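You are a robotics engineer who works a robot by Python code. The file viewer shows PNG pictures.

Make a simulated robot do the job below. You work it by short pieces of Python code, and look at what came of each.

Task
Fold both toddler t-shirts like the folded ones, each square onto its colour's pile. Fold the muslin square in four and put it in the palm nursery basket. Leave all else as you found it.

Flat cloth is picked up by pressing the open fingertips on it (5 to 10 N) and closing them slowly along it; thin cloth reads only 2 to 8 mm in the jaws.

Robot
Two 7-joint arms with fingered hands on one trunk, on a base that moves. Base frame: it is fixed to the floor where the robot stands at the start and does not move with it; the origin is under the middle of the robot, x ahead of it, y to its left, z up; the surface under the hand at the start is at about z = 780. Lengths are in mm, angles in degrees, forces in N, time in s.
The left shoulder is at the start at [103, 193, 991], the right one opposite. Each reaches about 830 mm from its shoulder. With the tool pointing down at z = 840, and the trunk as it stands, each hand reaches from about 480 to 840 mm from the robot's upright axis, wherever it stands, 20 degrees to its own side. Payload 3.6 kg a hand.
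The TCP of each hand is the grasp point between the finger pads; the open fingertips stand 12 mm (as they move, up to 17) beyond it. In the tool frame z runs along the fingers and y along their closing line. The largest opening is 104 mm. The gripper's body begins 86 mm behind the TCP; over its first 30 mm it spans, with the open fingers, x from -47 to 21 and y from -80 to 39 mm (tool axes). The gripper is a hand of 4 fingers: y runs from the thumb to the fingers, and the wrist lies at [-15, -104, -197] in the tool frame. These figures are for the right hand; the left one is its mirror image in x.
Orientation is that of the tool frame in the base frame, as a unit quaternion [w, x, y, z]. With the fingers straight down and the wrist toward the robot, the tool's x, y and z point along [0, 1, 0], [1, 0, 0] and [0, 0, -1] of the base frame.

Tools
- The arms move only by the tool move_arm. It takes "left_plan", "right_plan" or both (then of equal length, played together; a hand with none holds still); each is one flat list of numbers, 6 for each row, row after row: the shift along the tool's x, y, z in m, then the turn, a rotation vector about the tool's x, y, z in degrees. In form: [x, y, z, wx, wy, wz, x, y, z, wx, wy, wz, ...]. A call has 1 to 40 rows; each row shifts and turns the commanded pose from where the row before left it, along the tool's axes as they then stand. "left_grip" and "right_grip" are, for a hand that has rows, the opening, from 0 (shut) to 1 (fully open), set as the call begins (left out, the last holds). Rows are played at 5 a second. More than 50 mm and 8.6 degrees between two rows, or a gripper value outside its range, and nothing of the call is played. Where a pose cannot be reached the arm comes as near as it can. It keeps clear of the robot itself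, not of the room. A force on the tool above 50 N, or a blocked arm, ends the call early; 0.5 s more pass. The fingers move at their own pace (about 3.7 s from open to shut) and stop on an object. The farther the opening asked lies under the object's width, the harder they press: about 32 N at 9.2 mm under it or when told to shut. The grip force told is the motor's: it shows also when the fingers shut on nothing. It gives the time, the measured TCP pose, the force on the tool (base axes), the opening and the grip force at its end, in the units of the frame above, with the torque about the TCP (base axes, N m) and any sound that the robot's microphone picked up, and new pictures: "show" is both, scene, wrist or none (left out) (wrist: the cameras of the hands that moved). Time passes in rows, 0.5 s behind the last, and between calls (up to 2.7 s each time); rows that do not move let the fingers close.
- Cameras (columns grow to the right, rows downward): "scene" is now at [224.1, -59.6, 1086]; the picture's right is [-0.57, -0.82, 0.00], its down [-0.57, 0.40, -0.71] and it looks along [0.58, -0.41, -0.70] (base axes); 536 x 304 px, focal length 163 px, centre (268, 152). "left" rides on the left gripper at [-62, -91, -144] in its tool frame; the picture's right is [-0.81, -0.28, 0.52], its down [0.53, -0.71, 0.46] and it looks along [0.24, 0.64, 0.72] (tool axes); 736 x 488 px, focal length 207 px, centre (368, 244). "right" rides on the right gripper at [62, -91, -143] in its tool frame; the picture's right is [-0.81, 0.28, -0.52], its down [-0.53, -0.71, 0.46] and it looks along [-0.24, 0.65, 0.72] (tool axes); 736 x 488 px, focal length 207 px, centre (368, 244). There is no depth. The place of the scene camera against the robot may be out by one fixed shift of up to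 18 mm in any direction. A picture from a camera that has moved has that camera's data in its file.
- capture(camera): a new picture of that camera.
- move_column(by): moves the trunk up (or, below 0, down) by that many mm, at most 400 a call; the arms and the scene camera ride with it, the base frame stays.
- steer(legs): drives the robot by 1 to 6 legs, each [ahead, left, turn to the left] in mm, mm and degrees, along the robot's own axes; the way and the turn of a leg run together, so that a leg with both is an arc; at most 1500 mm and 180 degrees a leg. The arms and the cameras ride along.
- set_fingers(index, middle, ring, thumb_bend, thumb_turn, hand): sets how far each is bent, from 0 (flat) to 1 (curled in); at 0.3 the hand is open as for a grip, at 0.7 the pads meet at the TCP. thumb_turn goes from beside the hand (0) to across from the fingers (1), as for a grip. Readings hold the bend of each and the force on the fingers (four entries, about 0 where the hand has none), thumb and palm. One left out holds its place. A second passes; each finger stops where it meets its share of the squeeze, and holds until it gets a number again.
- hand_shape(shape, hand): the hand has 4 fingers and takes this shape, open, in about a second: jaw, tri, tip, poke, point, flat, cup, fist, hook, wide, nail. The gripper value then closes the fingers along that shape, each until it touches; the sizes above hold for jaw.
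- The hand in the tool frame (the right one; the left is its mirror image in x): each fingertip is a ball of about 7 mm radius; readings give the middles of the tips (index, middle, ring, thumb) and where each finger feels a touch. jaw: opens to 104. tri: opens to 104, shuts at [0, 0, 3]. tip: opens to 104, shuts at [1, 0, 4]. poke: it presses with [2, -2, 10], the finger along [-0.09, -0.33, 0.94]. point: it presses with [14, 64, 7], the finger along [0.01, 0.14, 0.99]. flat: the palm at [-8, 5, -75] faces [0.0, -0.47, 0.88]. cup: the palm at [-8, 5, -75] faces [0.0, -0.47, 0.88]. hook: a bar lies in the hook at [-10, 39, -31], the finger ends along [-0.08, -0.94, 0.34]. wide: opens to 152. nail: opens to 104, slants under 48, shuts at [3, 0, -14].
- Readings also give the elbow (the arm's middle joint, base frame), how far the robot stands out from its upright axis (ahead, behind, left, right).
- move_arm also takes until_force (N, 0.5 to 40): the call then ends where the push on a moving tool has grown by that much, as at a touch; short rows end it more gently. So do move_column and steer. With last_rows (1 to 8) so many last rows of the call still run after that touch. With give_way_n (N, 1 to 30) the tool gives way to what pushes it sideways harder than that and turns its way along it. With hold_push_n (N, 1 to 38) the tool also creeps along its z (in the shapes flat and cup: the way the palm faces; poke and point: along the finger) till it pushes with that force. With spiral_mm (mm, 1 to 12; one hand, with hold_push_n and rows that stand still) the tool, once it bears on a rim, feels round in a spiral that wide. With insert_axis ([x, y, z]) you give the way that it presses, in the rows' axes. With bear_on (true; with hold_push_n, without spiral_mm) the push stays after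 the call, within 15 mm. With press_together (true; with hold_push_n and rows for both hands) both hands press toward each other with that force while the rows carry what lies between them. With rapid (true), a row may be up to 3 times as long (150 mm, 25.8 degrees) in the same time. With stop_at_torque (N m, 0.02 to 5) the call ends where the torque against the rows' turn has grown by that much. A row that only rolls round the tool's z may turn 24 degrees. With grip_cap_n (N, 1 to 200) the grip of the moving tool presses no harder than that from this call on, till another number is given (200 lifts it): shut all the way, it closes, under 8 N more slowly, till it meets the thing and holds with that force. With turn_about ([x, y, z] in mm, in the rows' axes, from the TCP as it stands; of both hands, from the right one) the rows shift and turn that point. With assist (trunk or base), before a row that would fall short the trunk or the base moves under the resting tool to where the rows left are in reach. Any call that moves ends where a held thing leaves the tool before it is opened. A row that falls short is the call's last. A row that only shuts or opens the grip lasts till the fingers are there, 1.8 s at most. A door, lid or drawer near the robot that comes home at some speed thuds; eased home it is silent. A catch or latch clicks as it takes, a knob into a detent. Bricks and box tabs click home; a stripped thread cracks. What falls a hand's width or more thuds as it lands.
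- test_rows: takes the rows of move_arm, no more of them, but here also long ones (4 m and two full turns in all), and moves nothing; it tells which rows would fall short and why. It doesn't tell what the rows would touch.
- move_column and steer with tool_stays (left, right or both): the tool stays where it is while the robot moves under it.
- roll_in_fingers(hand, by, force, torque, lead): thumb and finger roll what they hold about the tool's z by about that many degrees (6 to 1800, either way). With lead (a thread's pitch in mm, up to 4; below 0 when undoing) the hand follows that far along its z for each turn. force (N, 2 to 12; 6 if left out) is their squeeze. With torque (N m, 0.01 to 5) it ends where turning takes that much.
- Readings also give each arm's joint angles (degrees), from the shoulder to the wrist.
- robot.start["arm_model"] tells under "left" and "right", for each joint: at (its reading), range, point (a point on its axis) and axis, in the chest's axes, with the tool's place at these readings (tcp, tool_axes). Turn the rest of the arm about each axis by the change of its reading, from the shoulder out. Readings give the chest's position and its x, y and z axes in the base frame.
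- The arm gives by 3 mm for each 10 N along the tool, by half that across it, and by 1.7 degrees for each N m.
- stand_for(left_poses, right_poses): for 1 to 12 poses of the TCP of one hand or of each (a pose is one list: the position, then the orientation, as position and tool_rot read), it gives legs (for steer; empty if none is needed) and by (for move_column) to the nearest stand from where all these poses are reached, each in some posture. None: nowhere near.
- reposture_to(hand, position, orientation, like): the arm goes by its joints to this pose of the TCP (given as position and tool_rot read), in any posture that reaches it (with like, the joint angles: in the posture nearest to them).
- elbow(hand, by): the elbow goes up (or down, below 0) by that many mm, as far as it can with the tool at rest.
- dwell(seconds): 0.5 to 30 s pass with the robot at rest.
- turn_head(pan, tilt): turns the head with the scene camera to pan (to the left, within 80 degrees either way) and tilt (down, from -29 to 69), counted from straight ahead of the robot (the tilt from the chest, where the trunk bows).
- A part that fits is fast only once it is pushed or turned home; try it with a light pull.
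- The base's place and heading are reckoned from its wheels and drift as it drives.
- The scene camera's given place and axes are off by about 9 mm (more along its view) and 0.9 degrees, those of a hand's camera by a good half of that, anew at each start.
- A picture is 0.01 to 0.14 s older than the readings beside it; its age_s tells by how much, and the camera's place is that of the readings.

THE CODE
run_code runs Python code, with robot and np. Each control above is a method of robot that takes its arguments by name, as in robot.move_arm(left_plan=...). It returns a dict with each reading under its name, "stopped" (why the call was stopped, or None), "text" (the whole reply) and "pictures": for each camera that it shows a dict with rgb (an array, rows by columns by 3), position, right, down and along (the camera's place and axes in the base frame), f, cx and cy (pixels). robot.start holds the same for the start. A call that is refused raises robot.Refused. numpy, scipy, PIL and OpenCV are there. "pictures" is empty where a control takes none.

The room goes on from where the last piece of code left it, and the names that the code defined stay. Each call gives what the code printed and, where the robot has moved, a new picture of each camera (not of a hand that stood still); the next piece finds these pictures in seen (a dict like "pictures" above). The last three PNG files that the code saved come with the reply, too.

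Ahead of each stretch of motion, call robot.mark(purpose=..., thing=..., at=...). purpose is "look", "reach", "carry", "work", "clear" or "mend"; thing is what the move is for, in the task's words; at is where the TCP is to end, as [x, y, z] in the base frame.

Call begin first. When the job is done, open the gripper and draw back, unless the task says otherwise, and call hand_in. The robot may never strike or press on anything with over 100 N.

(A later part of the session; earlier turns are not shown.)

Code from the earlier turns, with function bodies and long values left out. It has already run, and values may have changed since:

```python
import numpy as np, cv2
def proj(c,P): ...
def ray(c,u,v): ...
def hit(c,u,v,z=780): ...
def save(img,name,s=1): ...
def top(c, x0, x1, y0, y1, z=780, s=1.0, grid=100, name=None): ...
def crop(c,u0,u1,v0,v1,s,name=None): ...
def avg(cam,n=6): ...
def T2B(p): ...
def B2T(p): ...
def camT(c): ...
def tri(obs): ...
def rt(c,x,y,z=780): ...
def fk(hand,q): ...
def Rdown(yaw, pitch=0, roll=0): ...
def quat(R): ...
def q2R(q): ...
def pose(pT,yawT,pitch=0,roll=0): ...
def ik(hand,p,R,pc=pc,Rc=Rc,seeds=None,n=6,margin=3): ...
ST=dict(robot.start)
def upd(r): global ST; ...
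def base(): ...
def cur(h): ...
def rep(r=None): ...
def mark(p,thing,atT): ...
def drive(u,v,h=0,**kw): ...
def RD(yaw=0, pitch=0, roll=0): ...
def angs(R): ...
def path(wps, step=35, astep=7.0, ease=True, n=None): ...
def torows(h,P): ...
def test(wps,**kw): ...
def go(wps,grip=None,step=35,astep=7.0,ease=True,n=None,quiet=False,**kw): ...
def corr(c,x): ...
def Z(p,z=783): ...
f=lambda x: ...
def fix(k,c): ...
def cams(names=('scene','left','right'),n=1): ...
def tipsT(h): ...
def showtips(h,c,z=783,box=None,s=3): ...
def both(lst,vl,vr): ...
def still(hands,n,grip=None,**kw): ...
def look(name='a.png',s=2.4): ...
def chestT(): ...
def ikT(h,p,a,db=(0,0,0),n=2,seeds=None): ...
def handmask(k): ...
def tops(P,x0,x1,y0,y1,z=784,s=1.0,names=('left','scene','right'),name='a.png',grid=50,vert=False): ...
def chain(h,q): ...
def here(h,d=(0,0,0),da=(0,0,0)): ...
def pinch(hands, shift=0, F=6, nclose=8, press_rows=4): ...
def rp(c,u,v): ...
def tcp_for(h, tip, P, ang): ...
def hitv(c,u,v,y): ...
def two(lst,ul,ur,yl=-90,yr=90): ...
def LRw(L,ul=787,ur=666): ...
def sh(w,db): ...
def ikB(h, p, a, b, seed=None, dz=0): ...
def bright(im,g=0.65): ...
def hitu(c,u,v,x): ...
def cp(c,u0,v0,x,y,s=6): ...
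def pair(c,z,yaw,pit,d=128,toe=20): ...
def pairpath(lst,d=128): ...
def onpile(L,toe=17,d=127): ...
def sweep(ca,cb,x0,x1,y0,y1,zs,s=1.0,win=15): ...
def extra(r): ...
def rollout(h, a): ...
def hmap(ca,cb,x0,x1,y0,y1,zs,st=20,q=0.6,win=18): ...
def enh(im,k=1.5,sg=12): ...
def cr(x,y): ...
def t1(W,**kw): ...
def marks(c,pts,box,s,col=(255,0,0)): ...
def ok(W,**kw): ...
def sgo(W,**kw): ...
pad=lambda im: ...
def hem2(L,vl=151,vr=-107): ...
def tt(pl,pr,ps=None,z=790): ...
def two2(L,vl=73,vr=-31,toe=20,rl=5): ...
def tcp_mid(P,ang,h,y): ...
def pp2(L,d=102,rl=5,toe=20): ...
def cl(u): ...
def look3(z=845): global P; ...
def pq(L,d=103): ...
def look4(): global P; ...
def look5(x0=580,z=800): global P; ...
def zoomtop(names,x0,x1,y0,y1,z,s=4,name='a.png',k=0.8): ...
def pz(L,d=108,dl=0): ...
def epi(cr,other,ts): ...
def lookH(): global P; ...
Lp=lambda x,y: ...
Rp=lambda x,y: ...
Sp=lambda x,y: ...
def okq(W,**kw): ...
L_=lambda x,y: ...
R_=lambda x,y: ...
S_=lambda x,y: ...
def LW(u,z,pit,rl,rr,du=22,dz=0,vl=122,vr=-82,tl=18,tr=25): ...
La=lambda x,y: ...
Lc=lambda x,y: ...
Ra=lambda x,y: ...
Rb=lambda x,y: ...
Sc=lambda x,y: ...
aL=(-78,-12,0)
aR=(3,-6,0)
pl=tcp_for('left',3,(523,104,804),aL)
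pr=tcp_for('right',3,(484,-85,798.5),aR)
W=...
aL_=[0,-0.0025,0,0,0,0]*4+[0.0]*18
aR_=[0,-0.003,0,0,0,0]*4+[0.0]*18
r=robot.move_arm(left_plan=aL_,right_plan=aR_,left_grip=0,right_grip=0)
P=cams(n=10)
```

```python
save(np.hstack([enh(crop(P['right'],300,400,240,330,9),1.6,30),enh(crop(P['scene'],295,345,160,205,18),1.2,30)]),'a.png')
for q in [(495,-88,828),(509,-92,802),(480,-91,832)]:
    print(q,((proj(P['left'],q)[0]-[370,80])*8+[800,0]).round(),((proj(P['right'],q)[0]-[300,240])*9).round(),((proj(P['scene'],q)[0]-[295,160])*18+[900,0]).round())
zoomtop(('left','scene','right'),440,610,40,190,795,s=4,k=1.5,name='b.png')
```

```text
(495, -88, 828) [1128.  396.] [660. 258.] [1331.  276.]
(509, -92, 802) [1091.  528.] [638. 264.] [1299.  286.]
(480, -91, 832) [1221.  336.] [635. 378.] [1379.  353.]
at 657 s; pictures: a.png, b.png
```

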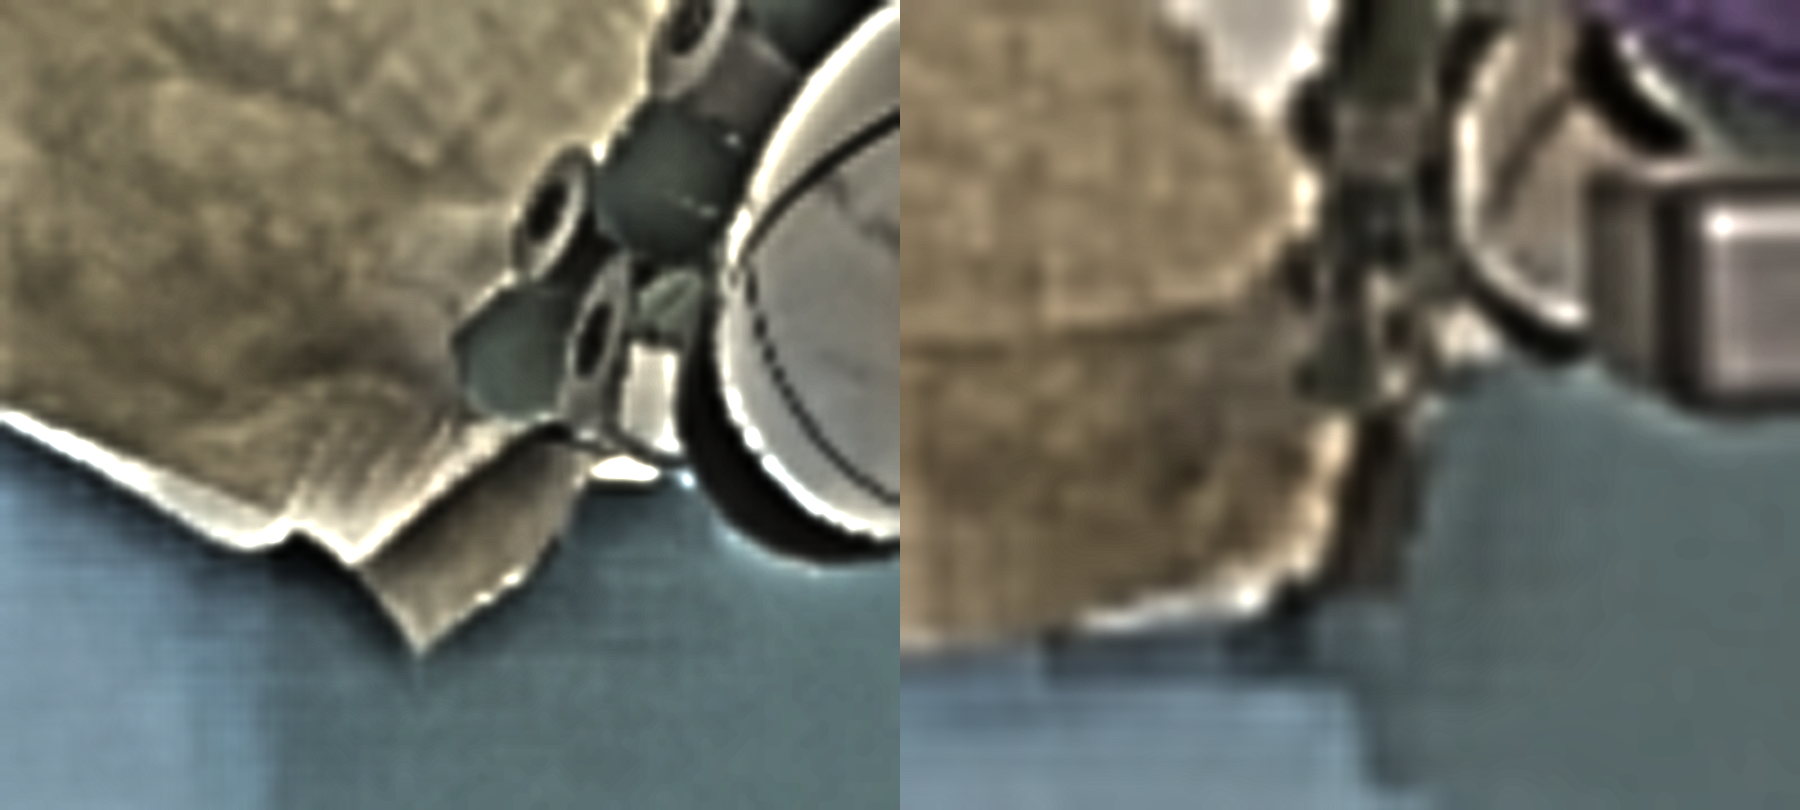

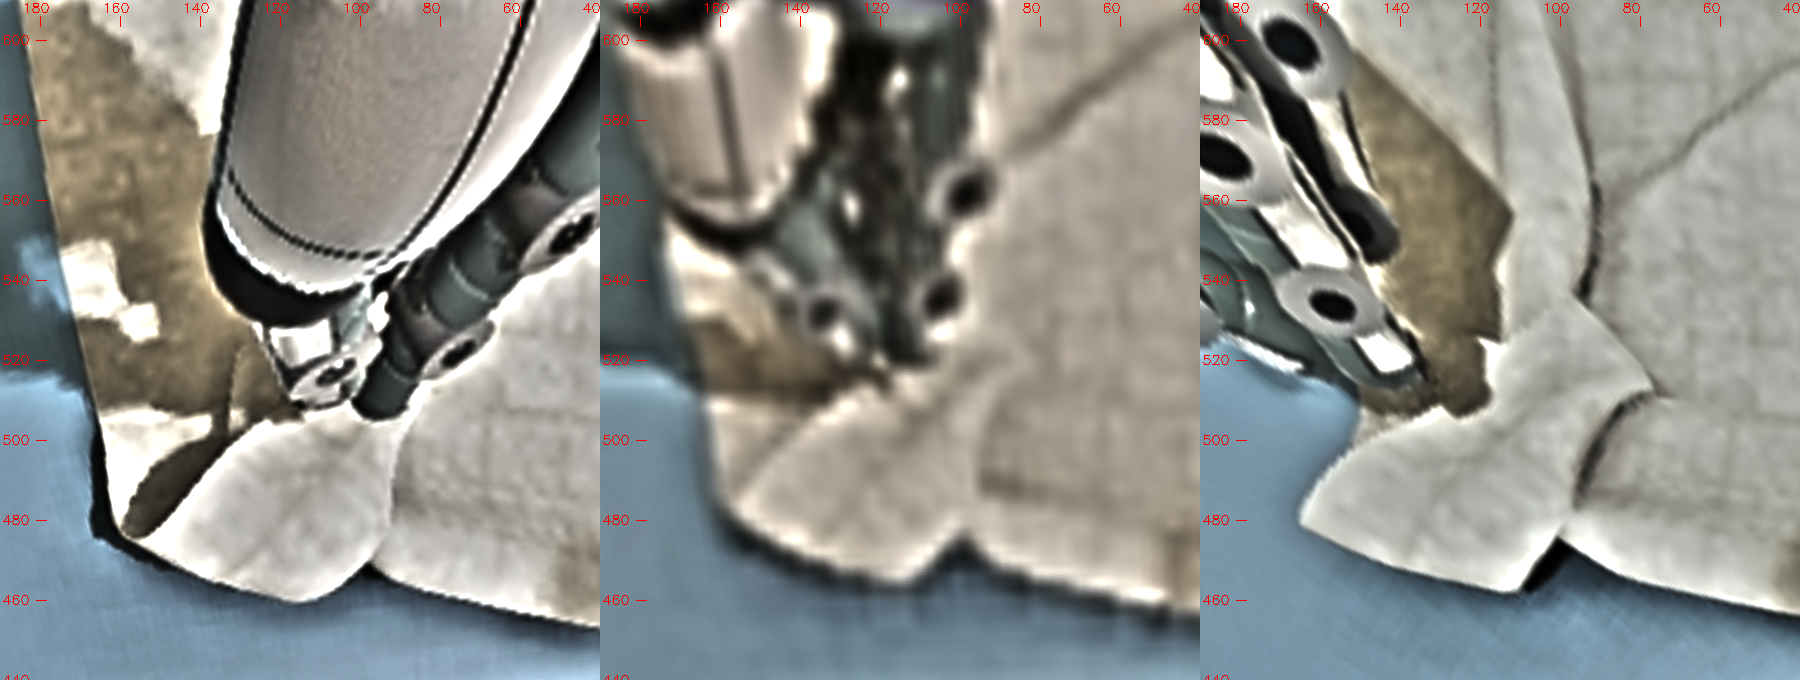

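```python
aL=(-50,-6,0)
tips=np.array([[-6.5,23.0,3.7],[11.5,22.3,3.6],[27.2,22.2,-0.1],[-0.2,-24.9,2.9]])
Rm=RD(*aL);pl=np.array([511,102,798.0])-Rm@tips[3]
print(pl.round(1),(pl+tips@Rm.T).round(1))
mark('mend','muslin square (near left corner)',pl)
sgo({'left':[list(pl+[-8,8,36])+[-52,-6,-2],list(pl+[0,0,14])+list(aL)]},grip=0.3,step=7)
sgo({'left':[list(pl)+list(aL)]},step=3,ease=False,until_force=1.8)
P=cams(n=8)
print(tipsT('left').round(1))
save(enh(crop(P['right'],115,295,60,200,8),1.4,30),'a.png')
save(enh(crop(P['left'],335,455,230,350,8),1.4,30),'b.png')
```

```text
[527.3  82.9 798.3] [[536.7  61.5 792.2]
 [550.1  73.6 792.4]
 [562.3  83.5 796.1]
 [511.  102.  798. ]]
l [527.   83.3 812.2] ang [-50.  -6.  -0.] F [ 0.7 -0.4  0.1] w 31.9 gf 0.0 ff [0.0, 0.0, 0.0, 0.1, 0.1, 0.1]
r [480.1 -91.2 831.9] ang [10. -5.  4.] F [ 0.2 -0.1  0.2] w 0.0 gf 31.6 ff [0.0, 0.0, 0.0, 0.0, 0.0, 0.0]
t 659.7 base [58.1 33.4  0. ] chest [ 119.   33. 1128.]
l [527.2  82.9 798. ] ang [-50.  -6.  -0.] F [ 0.9 -0.6  0.6] w 31.9 gf 0.0 ff [0.0, 0.0, 0.0, 0.0, 0.1, 0.0]
r [480.1 -91.1 831.9] ang [10. -5.  4.] F [ 0.3 -0.3  0.3] w 0.0 gf 31.8 ff [0.1, 0.0, 0.0, 0.0, 0.1, 0.0]
t 661.2 base [58.2 33.3  0. ] chest [ 119.   33. 1128.]
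[[536.6  62.2 791.8]
 [550.1  73.2 791.5]
 [563.5  83.1 795.3]
 [511.7 101.4 796.9]]
at 661 s; pictures: scene, left, a.png, b.png
```

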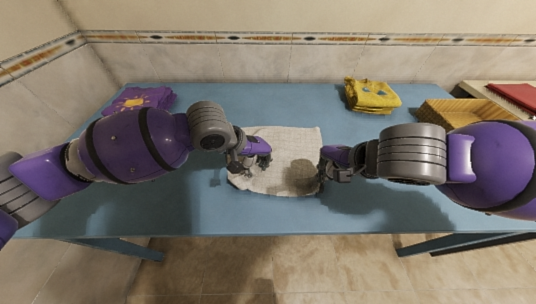

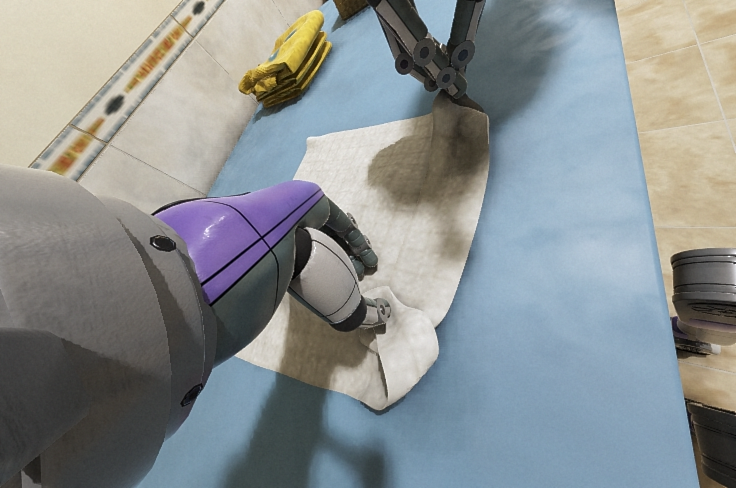

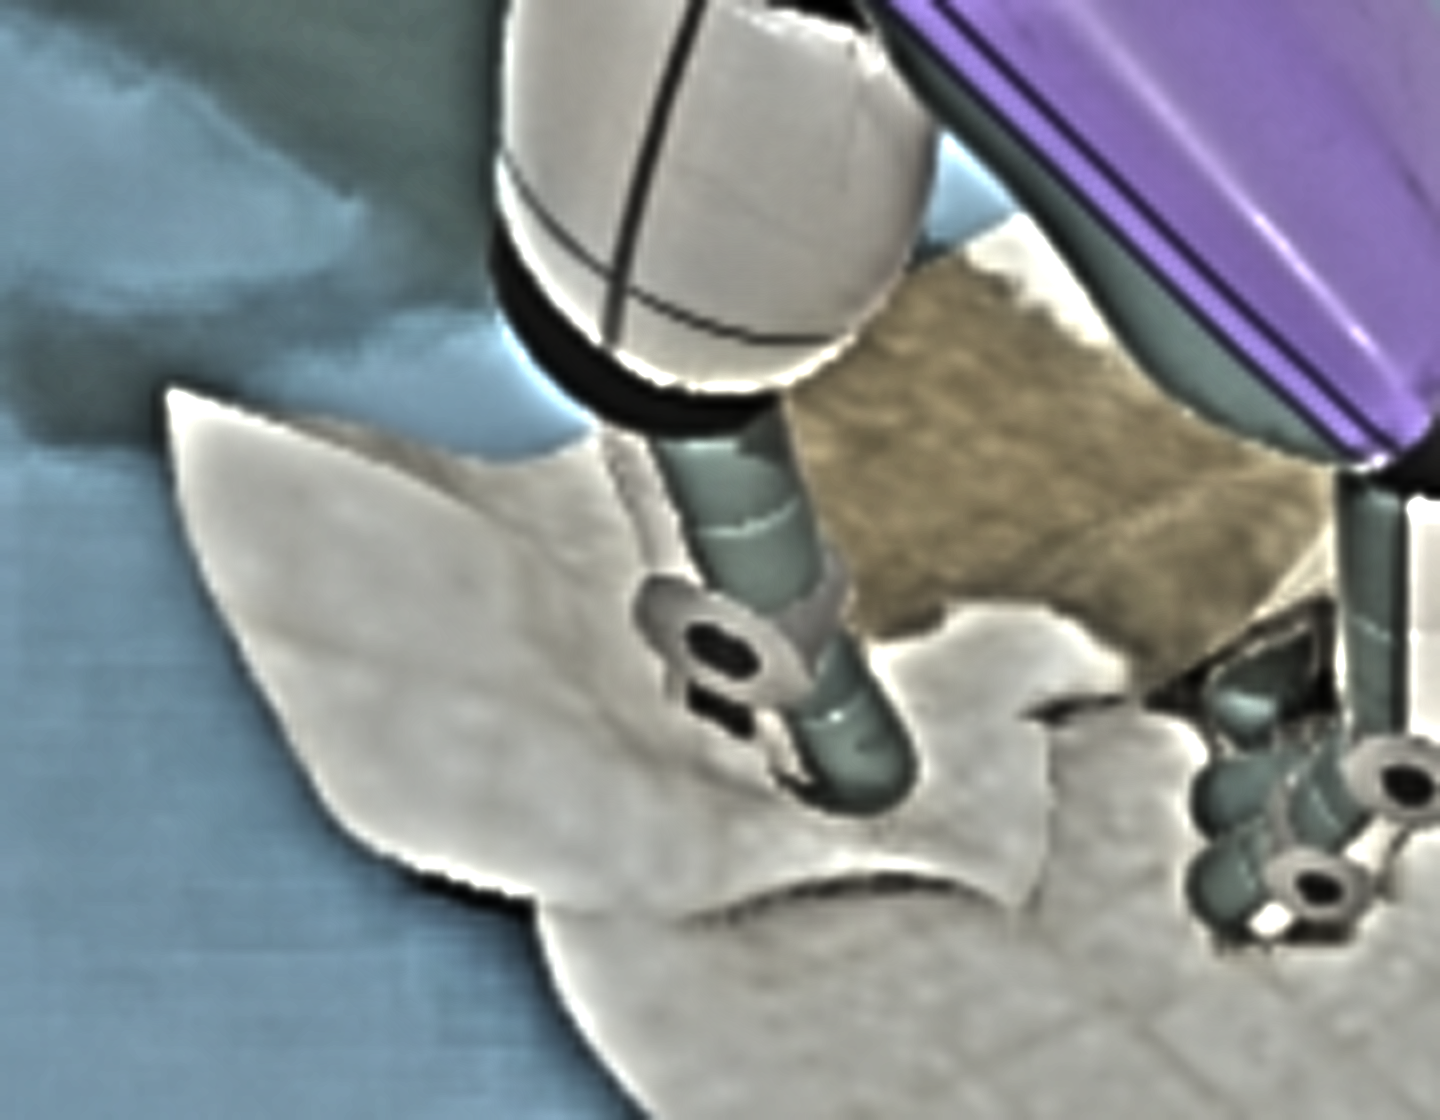

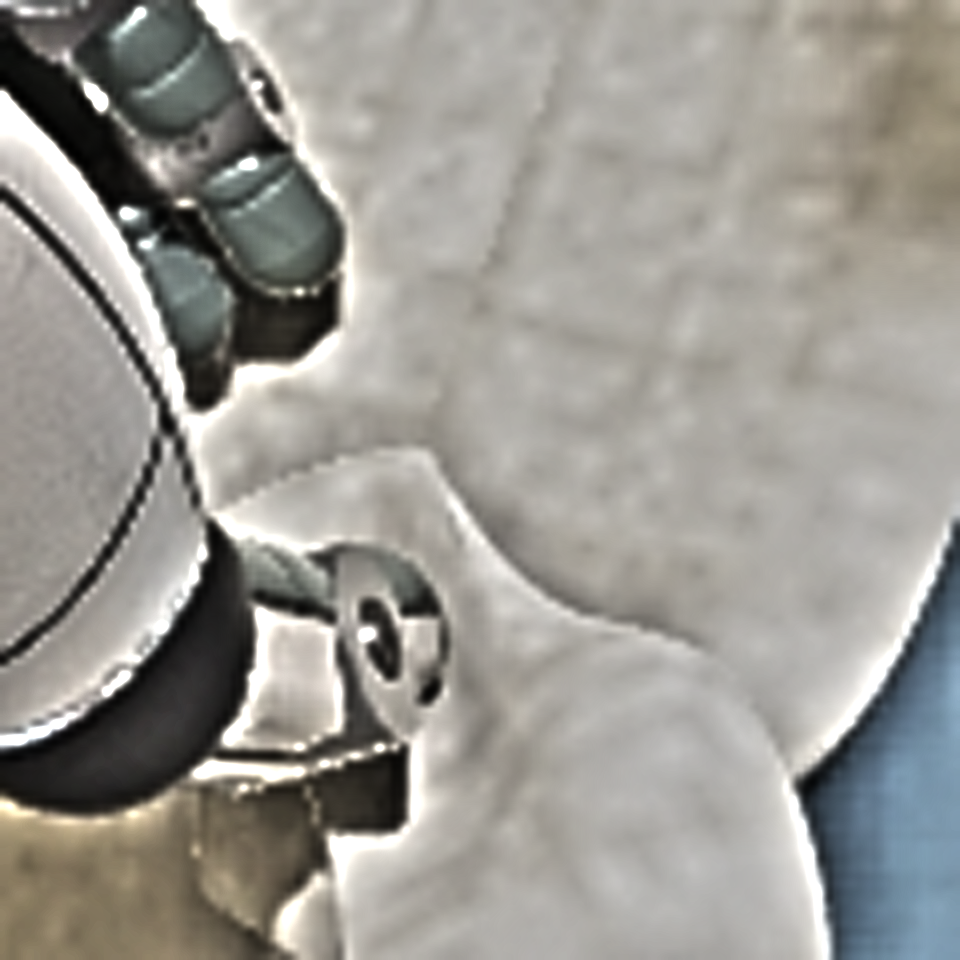

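```python
p0=cur('left')[0];yv=np.array([np.cos(np.radians(-50)),np.sin(np.radians(-50)),0])
sgo({'left':[[p0[0],p0[1],795.8,-50,-2,0]]},n=3,ease=False)
p1=p0-yv*14
W={'left':[[p1[0],p1[1],795.3,-50,-1,0]]}
Pp=path(W,35,7,False,5);rows=torows('left',Pp['left']).ravel().tolist()+[0.0]*24
r=robot.move_arm(left_plan=rows,left_grip=0);rep(r)
sgo({'left':[[p1[0]-5,p1[1]+5,815,-50,-1,0],[p1[0]-16,p1[1]+14,835,-45,-1,-2]]},step=9)
P=cams(n=8)
save(enh(crop(P['right'],115,295,60,200,8),1.4,30),'a.png')
save(enh(crop(P['left'],335,455,230,350,8),1.4,30),'b.png')
```

```text
l [527.4  82.7 796.2] ang [-50.  -2.   0.] F [ 0.6 -0.3  0.2] w 31.9 gf 0.0 ff [0.0, 0.0, 0.0, 0.0, 0.0, 0.0]
r [480.1 -91.2 831.8] ang [10. -5.  4.] F [ 0.3 -0.3  0.1] w 0.0 gf 31.3 ff [0.0, 0.0, 0.1, 0.0, 0.0, 0.0]
t 662.4 base [58.2 33.3  0. ] chest [ 119.   33. 1128.]
l [518.1  93.6 795. ] ang [-50.  -1.  -0.] F [ 0.7 -0.4  0.3] w 0.0 gf 32.2 ff [0.0, 0.0, 0.0, 0.1, 0.1, 0.0]
r [480.1 -91.1 831.9] ang [10. -5.  4.] F [0.2 0.  0.2] w 0.0 gf 32.3 ff [0.1, 0.1, 0.0, 0.1, 0.0, 0.1]
t 664.7 base [58.1 33.4  0. ] chest [ 119.   33. 1126.]
l [501.8 107.5 835. ] ang [-45.  -1.  -2.] F [ 0.6 -0.3  0. ] w 0.0 gf 3.3 ff [0.0, 0.0, 0.1, 0.0, 0.1, 0.0]
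r [480.1 -91.2 831.8] ang [10. -5.  4.] F [ 0.1 -0.2 -0.1] w 0.0 gf 32.1 ff [0.1, 0.0, 0.1, 0.1, 0.0, 0.0]
t 667.2 base [58.1 33.4  0. ] chest [ 119.   33. 1126.]
at 668 s; pictures: scene, left, a.png, b.png
```

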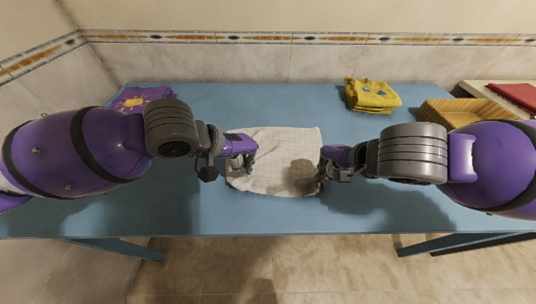

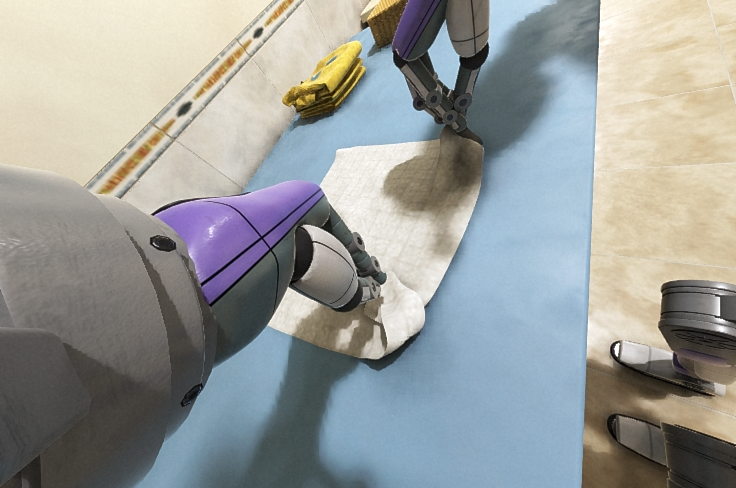

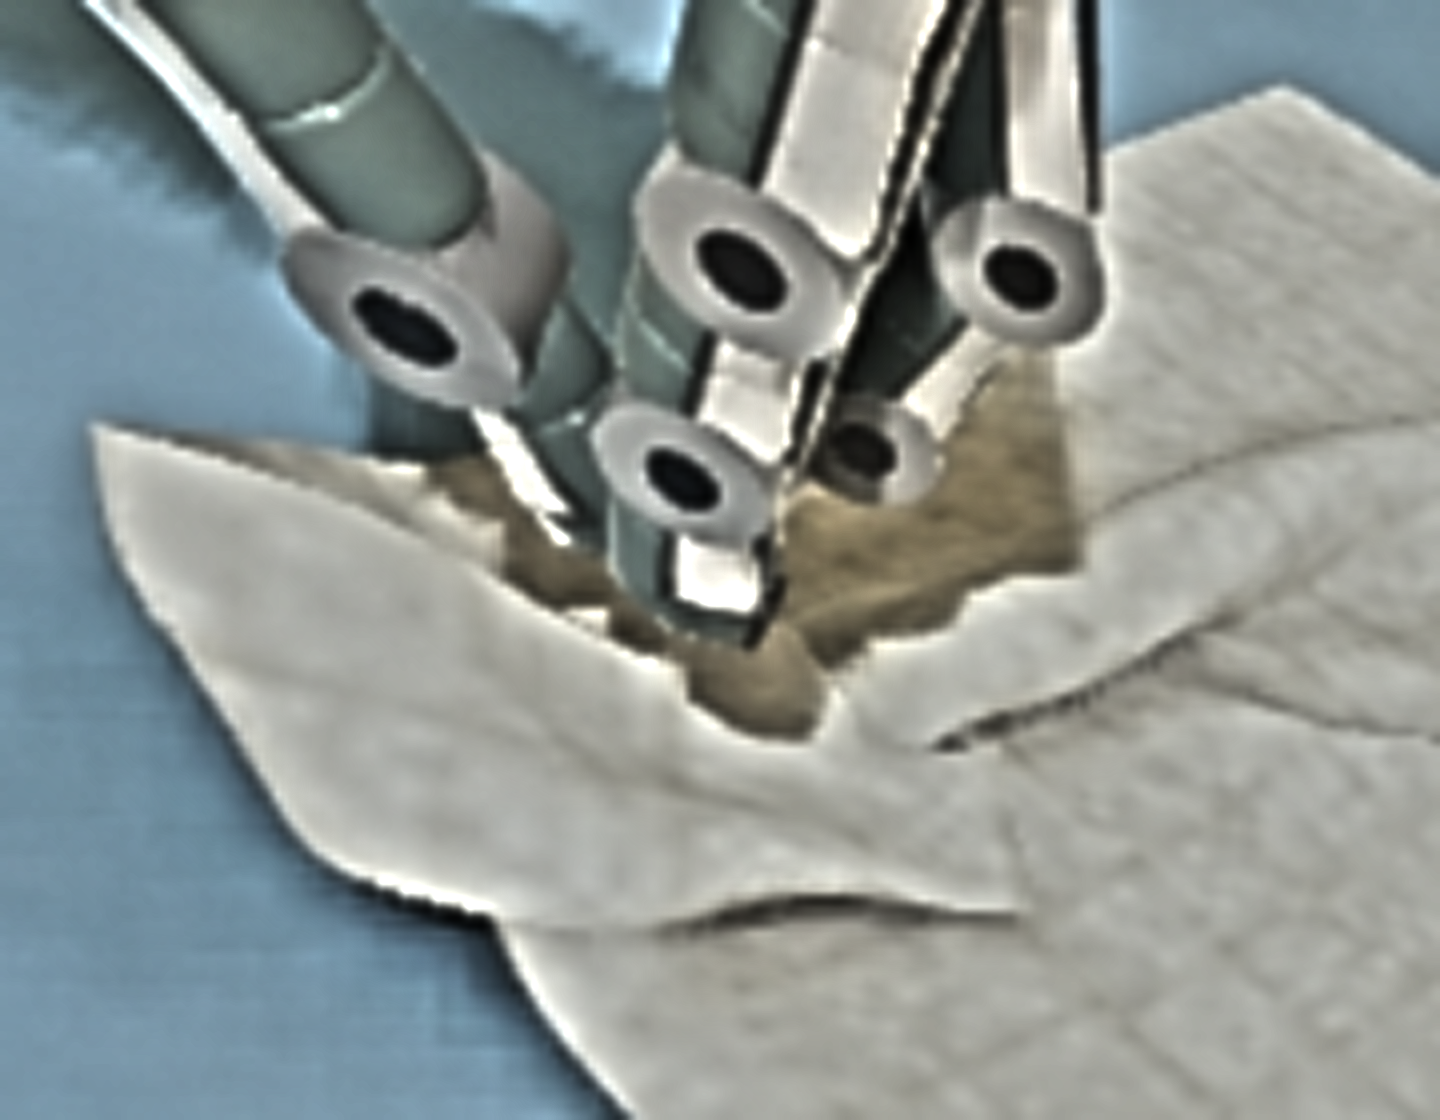

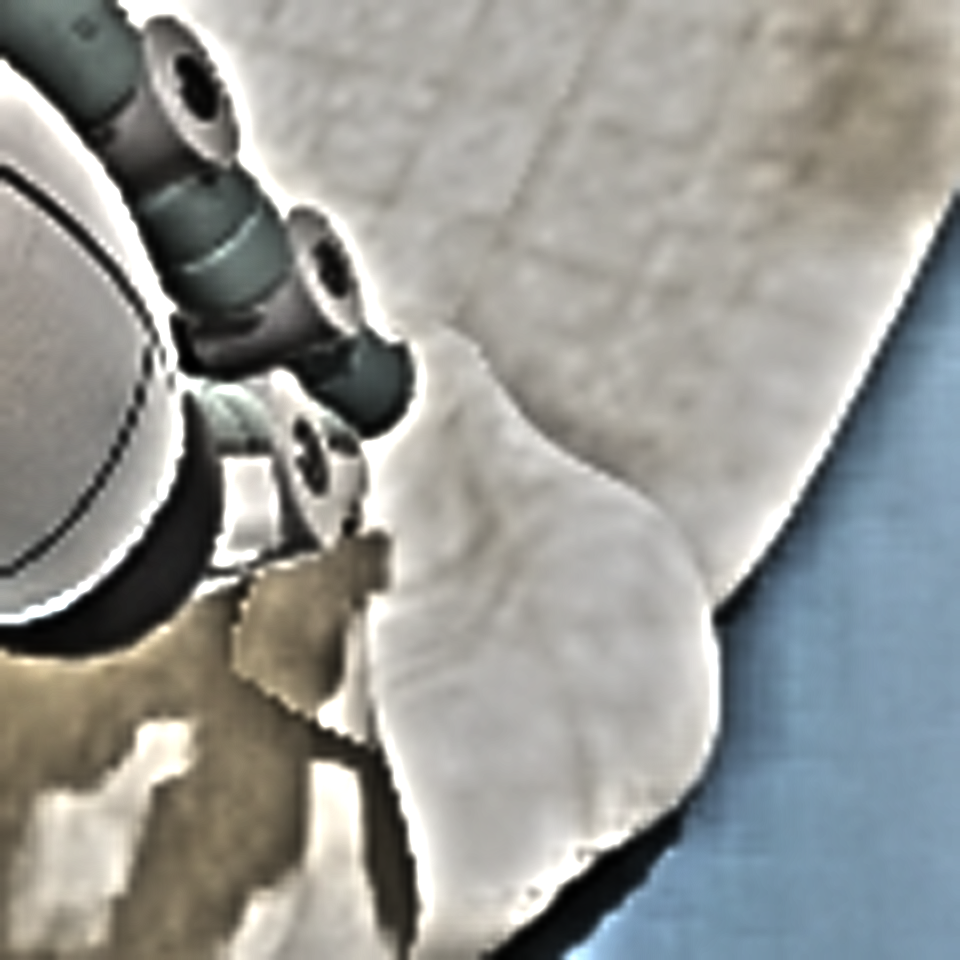

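```python
P=cams(n=12)
A=enh(crop(P['right'],115,295,60,200,8),1.4,30).copy()
B=enh(crop(P['left'],335,455,230,370,8),1.4,30).copy()
Ra=lambda x,y:cp(P['right'],115,60,x,y,8)
La=lambda x,y:cp(P['left'],335,230,x,y,8)
pts=[(1015,910),(930,905),(850,893),(770,900),(690,922),(500,918),(330,865),(95,430),(500,570),(680,690),(790,622)]
for i,(x,y) in enumerate(pts):
    c,r=Ra(x,y);col=[(255,0,0),(0,160,0),(0,0,255),(255,0,255)][i%4]
    cv2.circle(A,(x,y),5,col,-1);cv2.putText(A,str(i),(x+5,y+25),0,0.8,col,2)
    for z in range(785,826,5):
        q=np.array(c['position'])+r*(z-c['position'][2])/r[2]
        a=(proj(P['left'],q)[0]-[335,230]+.5)*8;cv2.circle(B,tuple(int(v) for v in a),4 if z%10==0 else 2,col,-1)
        if z==800: cv2.putText(B,str(i),(int(a[0])+4,int(a[1])),0,0.6,col,2);print(i,q.round(),(r/-r[2]*10).round(1))
save(A,'a.png');save(B,'b.png')
```

```text
0 [506.  69. 800.] [  6.    6.5 -10. ]
1 [499.  74. 800.] [  5.6   6.8 -10. ]
2 [493.  80. 800.] [  5.3   7.1 -10. ]
3 [486.  84. 800.] [  5.    7.3 -10. ]
4 [478.  86. 800.] [  4.5   7.4 -10. ]
5 [465.  95. 800.] [  3.8   7.9 -10. ]
6 [459. 108. 800.] [  3.5   8.6 -10. ]
7 [482. 166. 800.] [  4.7  11.7 -10. ]
8 [499. 134. 800.] [  5.6  10.  -10. ]
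9 [501. 112. 800.] [  5.8   8.8 -10. ]
10 [518. 115. 800.] [  6.7   9.  -10. ]
at 668 s; pictures: a.png, b.png
```

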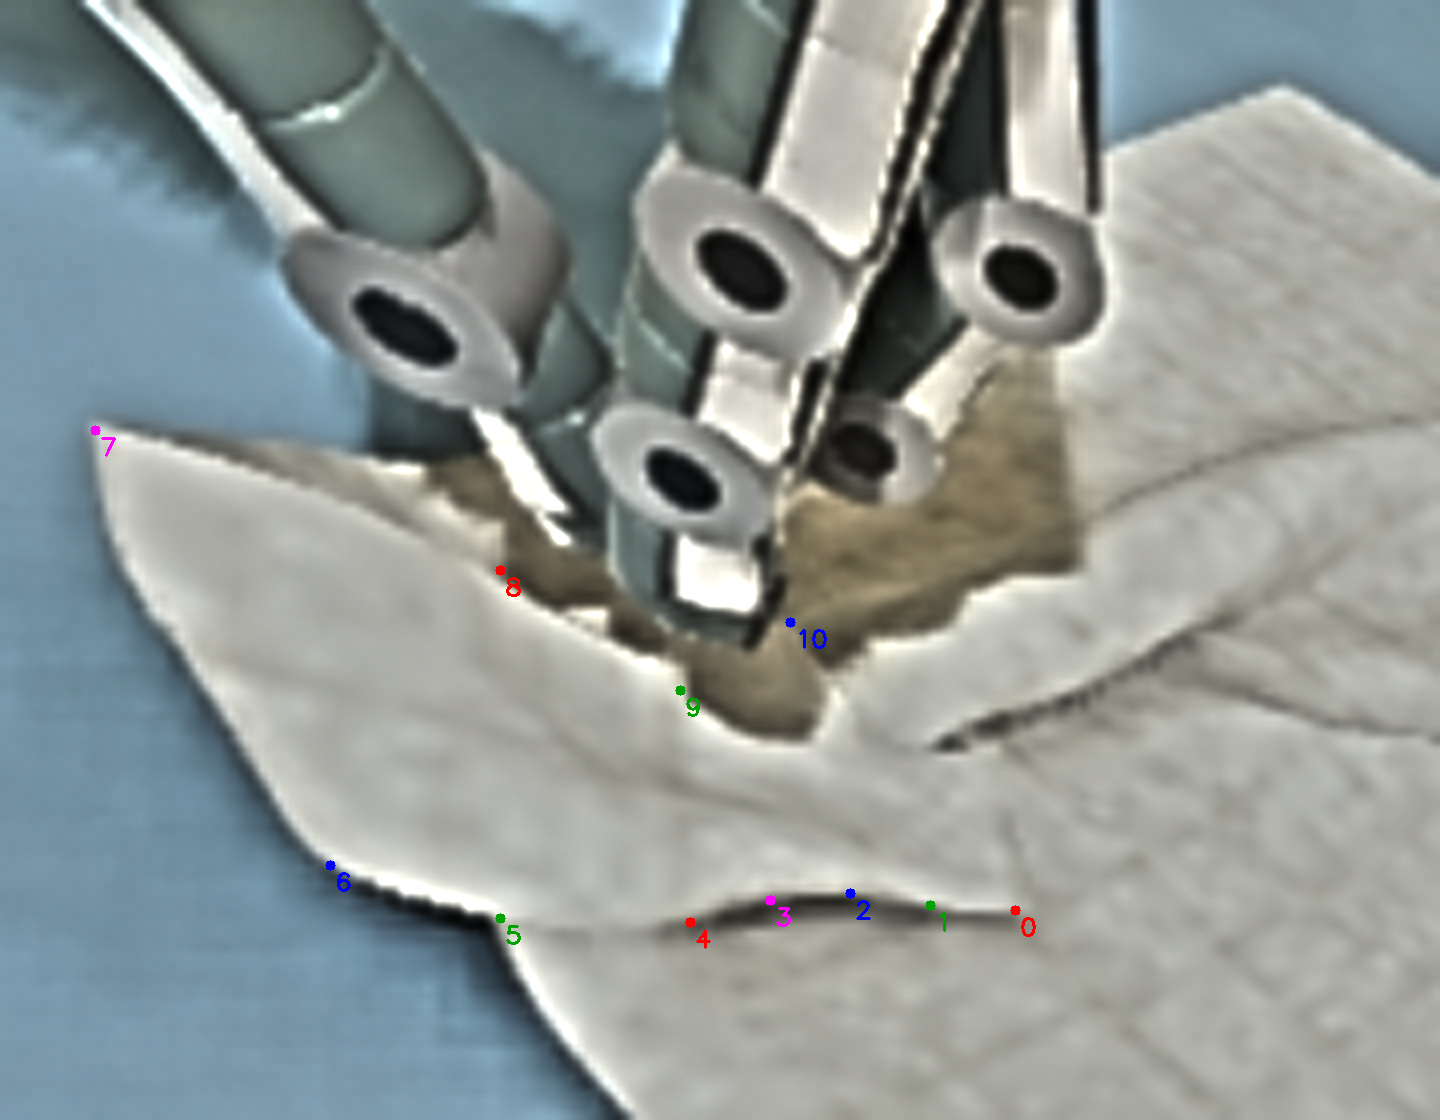

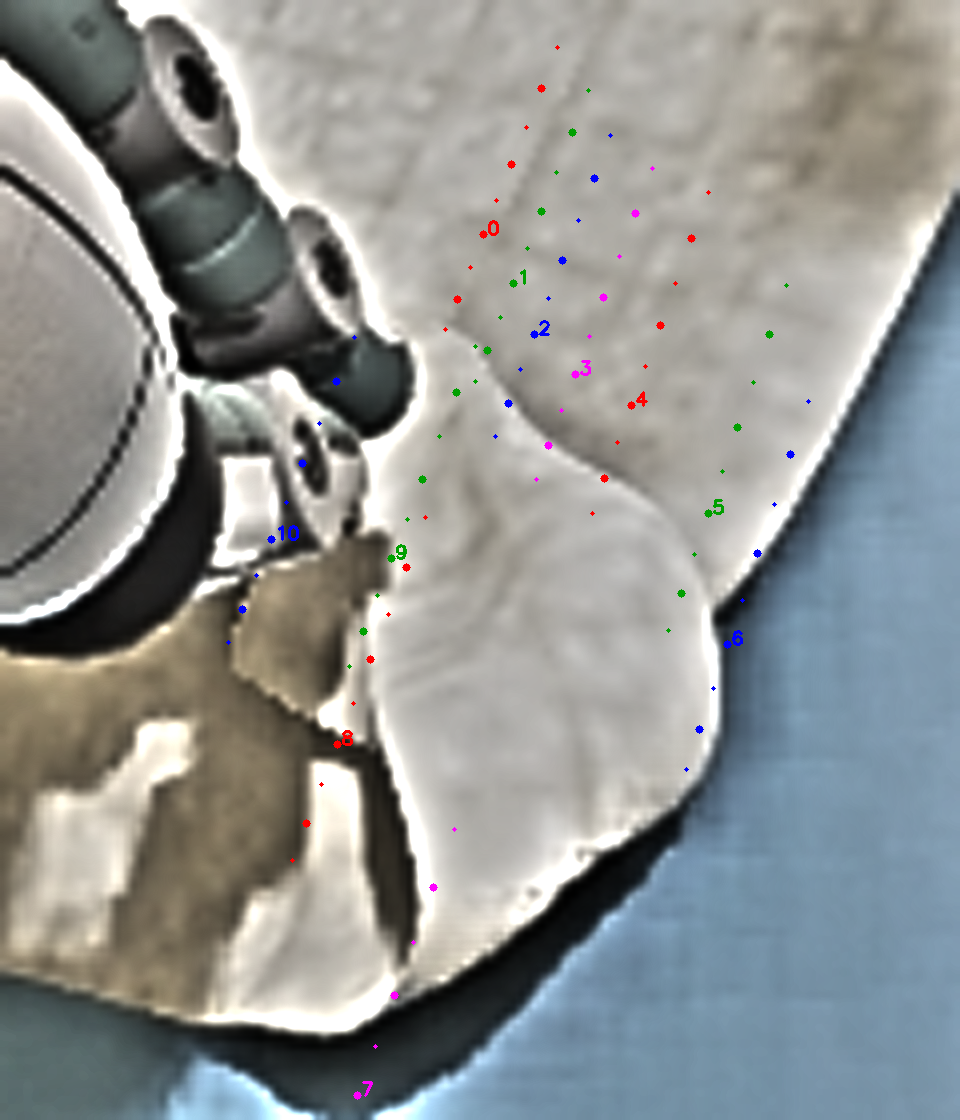

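```python
aL=(0,-2,0)
Rm=RD(*aL);pl=np.array([477,101,795.5])-Rm@tips[3]
print(pl.round(1),(pl+tips@Rm.T).round(1))
mark('mend','muslin square (near left corner)',pl)
sgo({'left':[list(pl+[0,2,34])+[-15,-2,0],list(pl+[0,0,18])+list(aL),list(pl)+list(aL)]},grip=0.3,step=7)
P=cams(n=8)
print(tipsT('left').round(1))
save(enh(crop(P['right'],115,295,60,200,8),1.4,30),'a.png')
save(enh(crop(P['left'],335,455,230,350,8),1.4,30),'b.png')
```

```text
[502.  101.2 797.5] [[524.8  94.7 793. ]
 [524.1 112.7 793.2]
 [524.2 128.4 796.9]
 [477.  101.  795.5]]
l [502.3 101.4 797.5] ang [ 0. -2.  0.] F [ 0.5 -0.4  0.4] w 30.8 gf 0.2 ff [0.0, 0.0, 0.0, 0.0, 0.0, 0.0]
r [480.1 -91.2 831.8] ang [10. -5.  4.] F [ 0.2 -0.5  0.3] w 0.0 gf 32.2 ff [0.0, 0.0, 0.1, 0.0, 0.0, 0.0]
t 670.5 base [58.1 33.4  0. ] chest [ 119.   33. 1126.]
[[523.3  95.6 792.7]
 [523.9 111.8 792. ]
 [526.1 130.2 795.9]
 [478.1 101.2 796. ]]
at 671 s; pictures: scene, left, a.png, b.png
```

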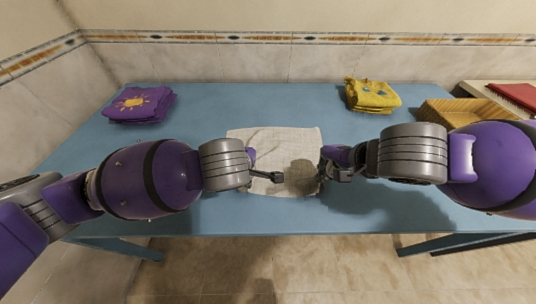

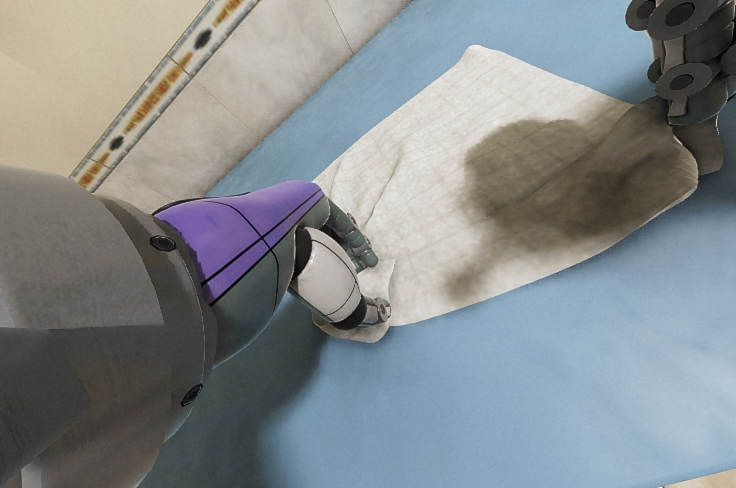

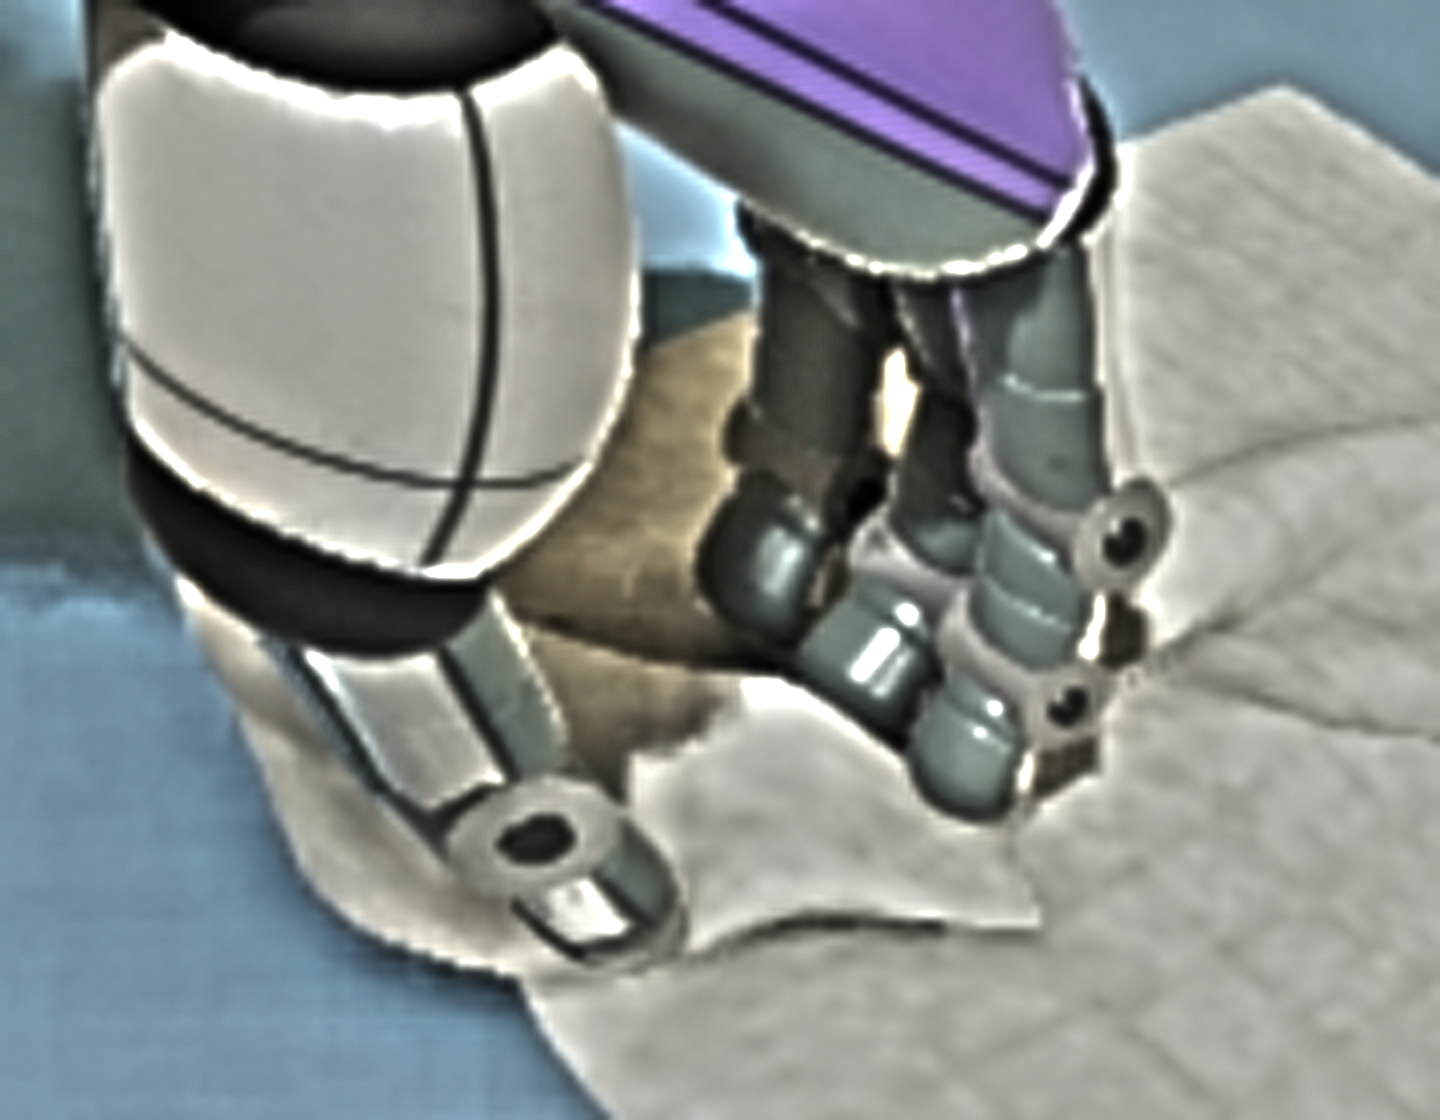

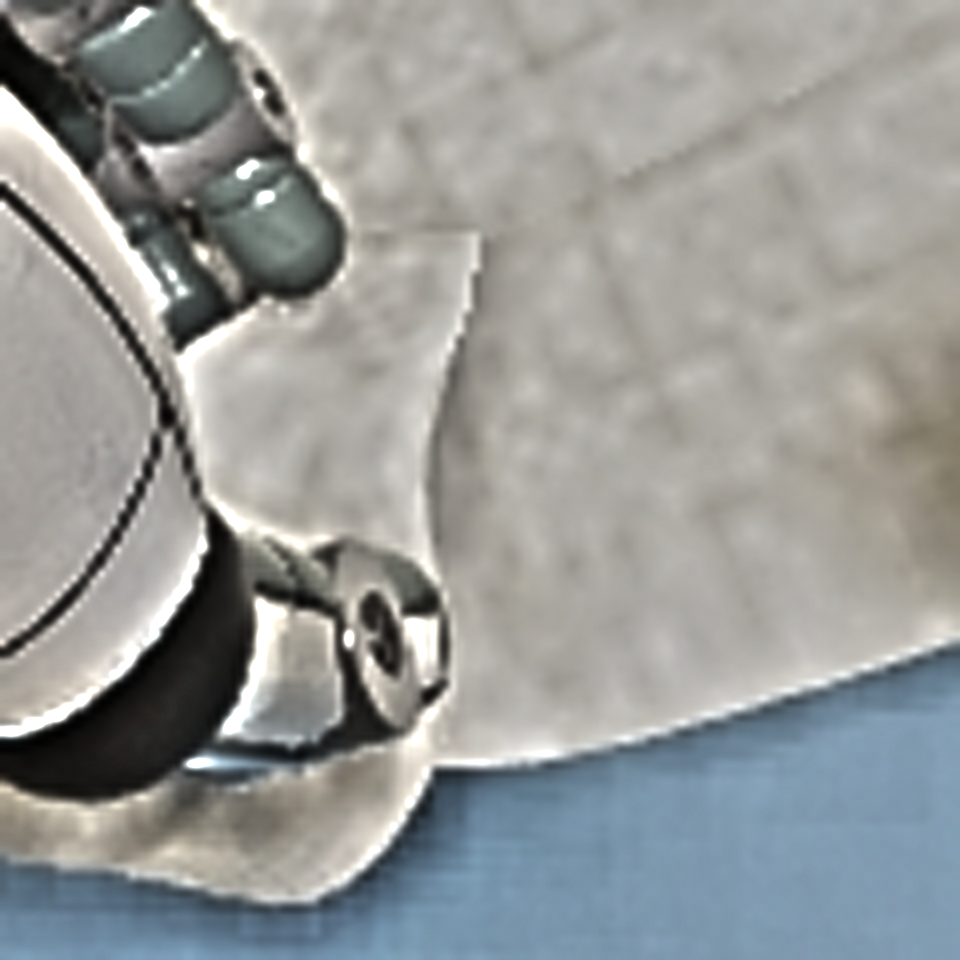

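```python
p0=cur('left')[0]
W={'left':[[p0[0]-9,p0[1]+2,797.0,0,-1,0]]}
Pp=path(W,35,7,False,5);rows=torows('left',Pp['left']).ravel().tolist()+[0.0]*24
r=robot.move_arm(left_plan=rows,left_grip=0);rep(r)
sgo({'left':[[490,108,815,-4,-1,0],[482,120,838,-10,-2,-2]]},step=9)
P=cams(n=8)
save(enh(crop(P['right'],85,295,30,200,7),1.4,30),'a.png')
save(enh(crop(P['left'],300,455,220,370,7),1.4,30),'b.png')
```

```text
l [492.8 102.9 798.6] ang [-0. -1. -0.] F [ 0.6 -1.5  4.1] w 0.0 gf 31.8 ff [0.0, 0.0, 0.0, 0.0, 0.0, 0.0]
r [479.9 -91.2 831.9] ang [10. -5.  4.] F [-0.1 -0.1  0.3] w 0.0 gf 32.4 ff [0.0, 0.0, 0.1, 0.0, 0.1, 0.0]
t 672.8 base [58.2 33.3  0. ] chest [ 119.   33. 1128.]
l [482.6 120.2 836.3] ang [-10.  -2.  -2.] F [ 0.8 -0.6 -0.3] w 0.0 gf 32.3 ff [0.0, 0.0, 0.0, 0.0, 0.0, 0.0]
r [480.1 -91.2 831.8] ang [10. -5.  4.] F [0.2 0.  0.1] w 0.0 gf 32.2 ff [0.0, 0.0, 0.0, 0.0, 0.1, 0.0]
t 674.7 base [58.1 33.4  0. ] chest [ 119.   33. 1128.]
at 675 s; pictures: scene, left, a.png, b.png
```

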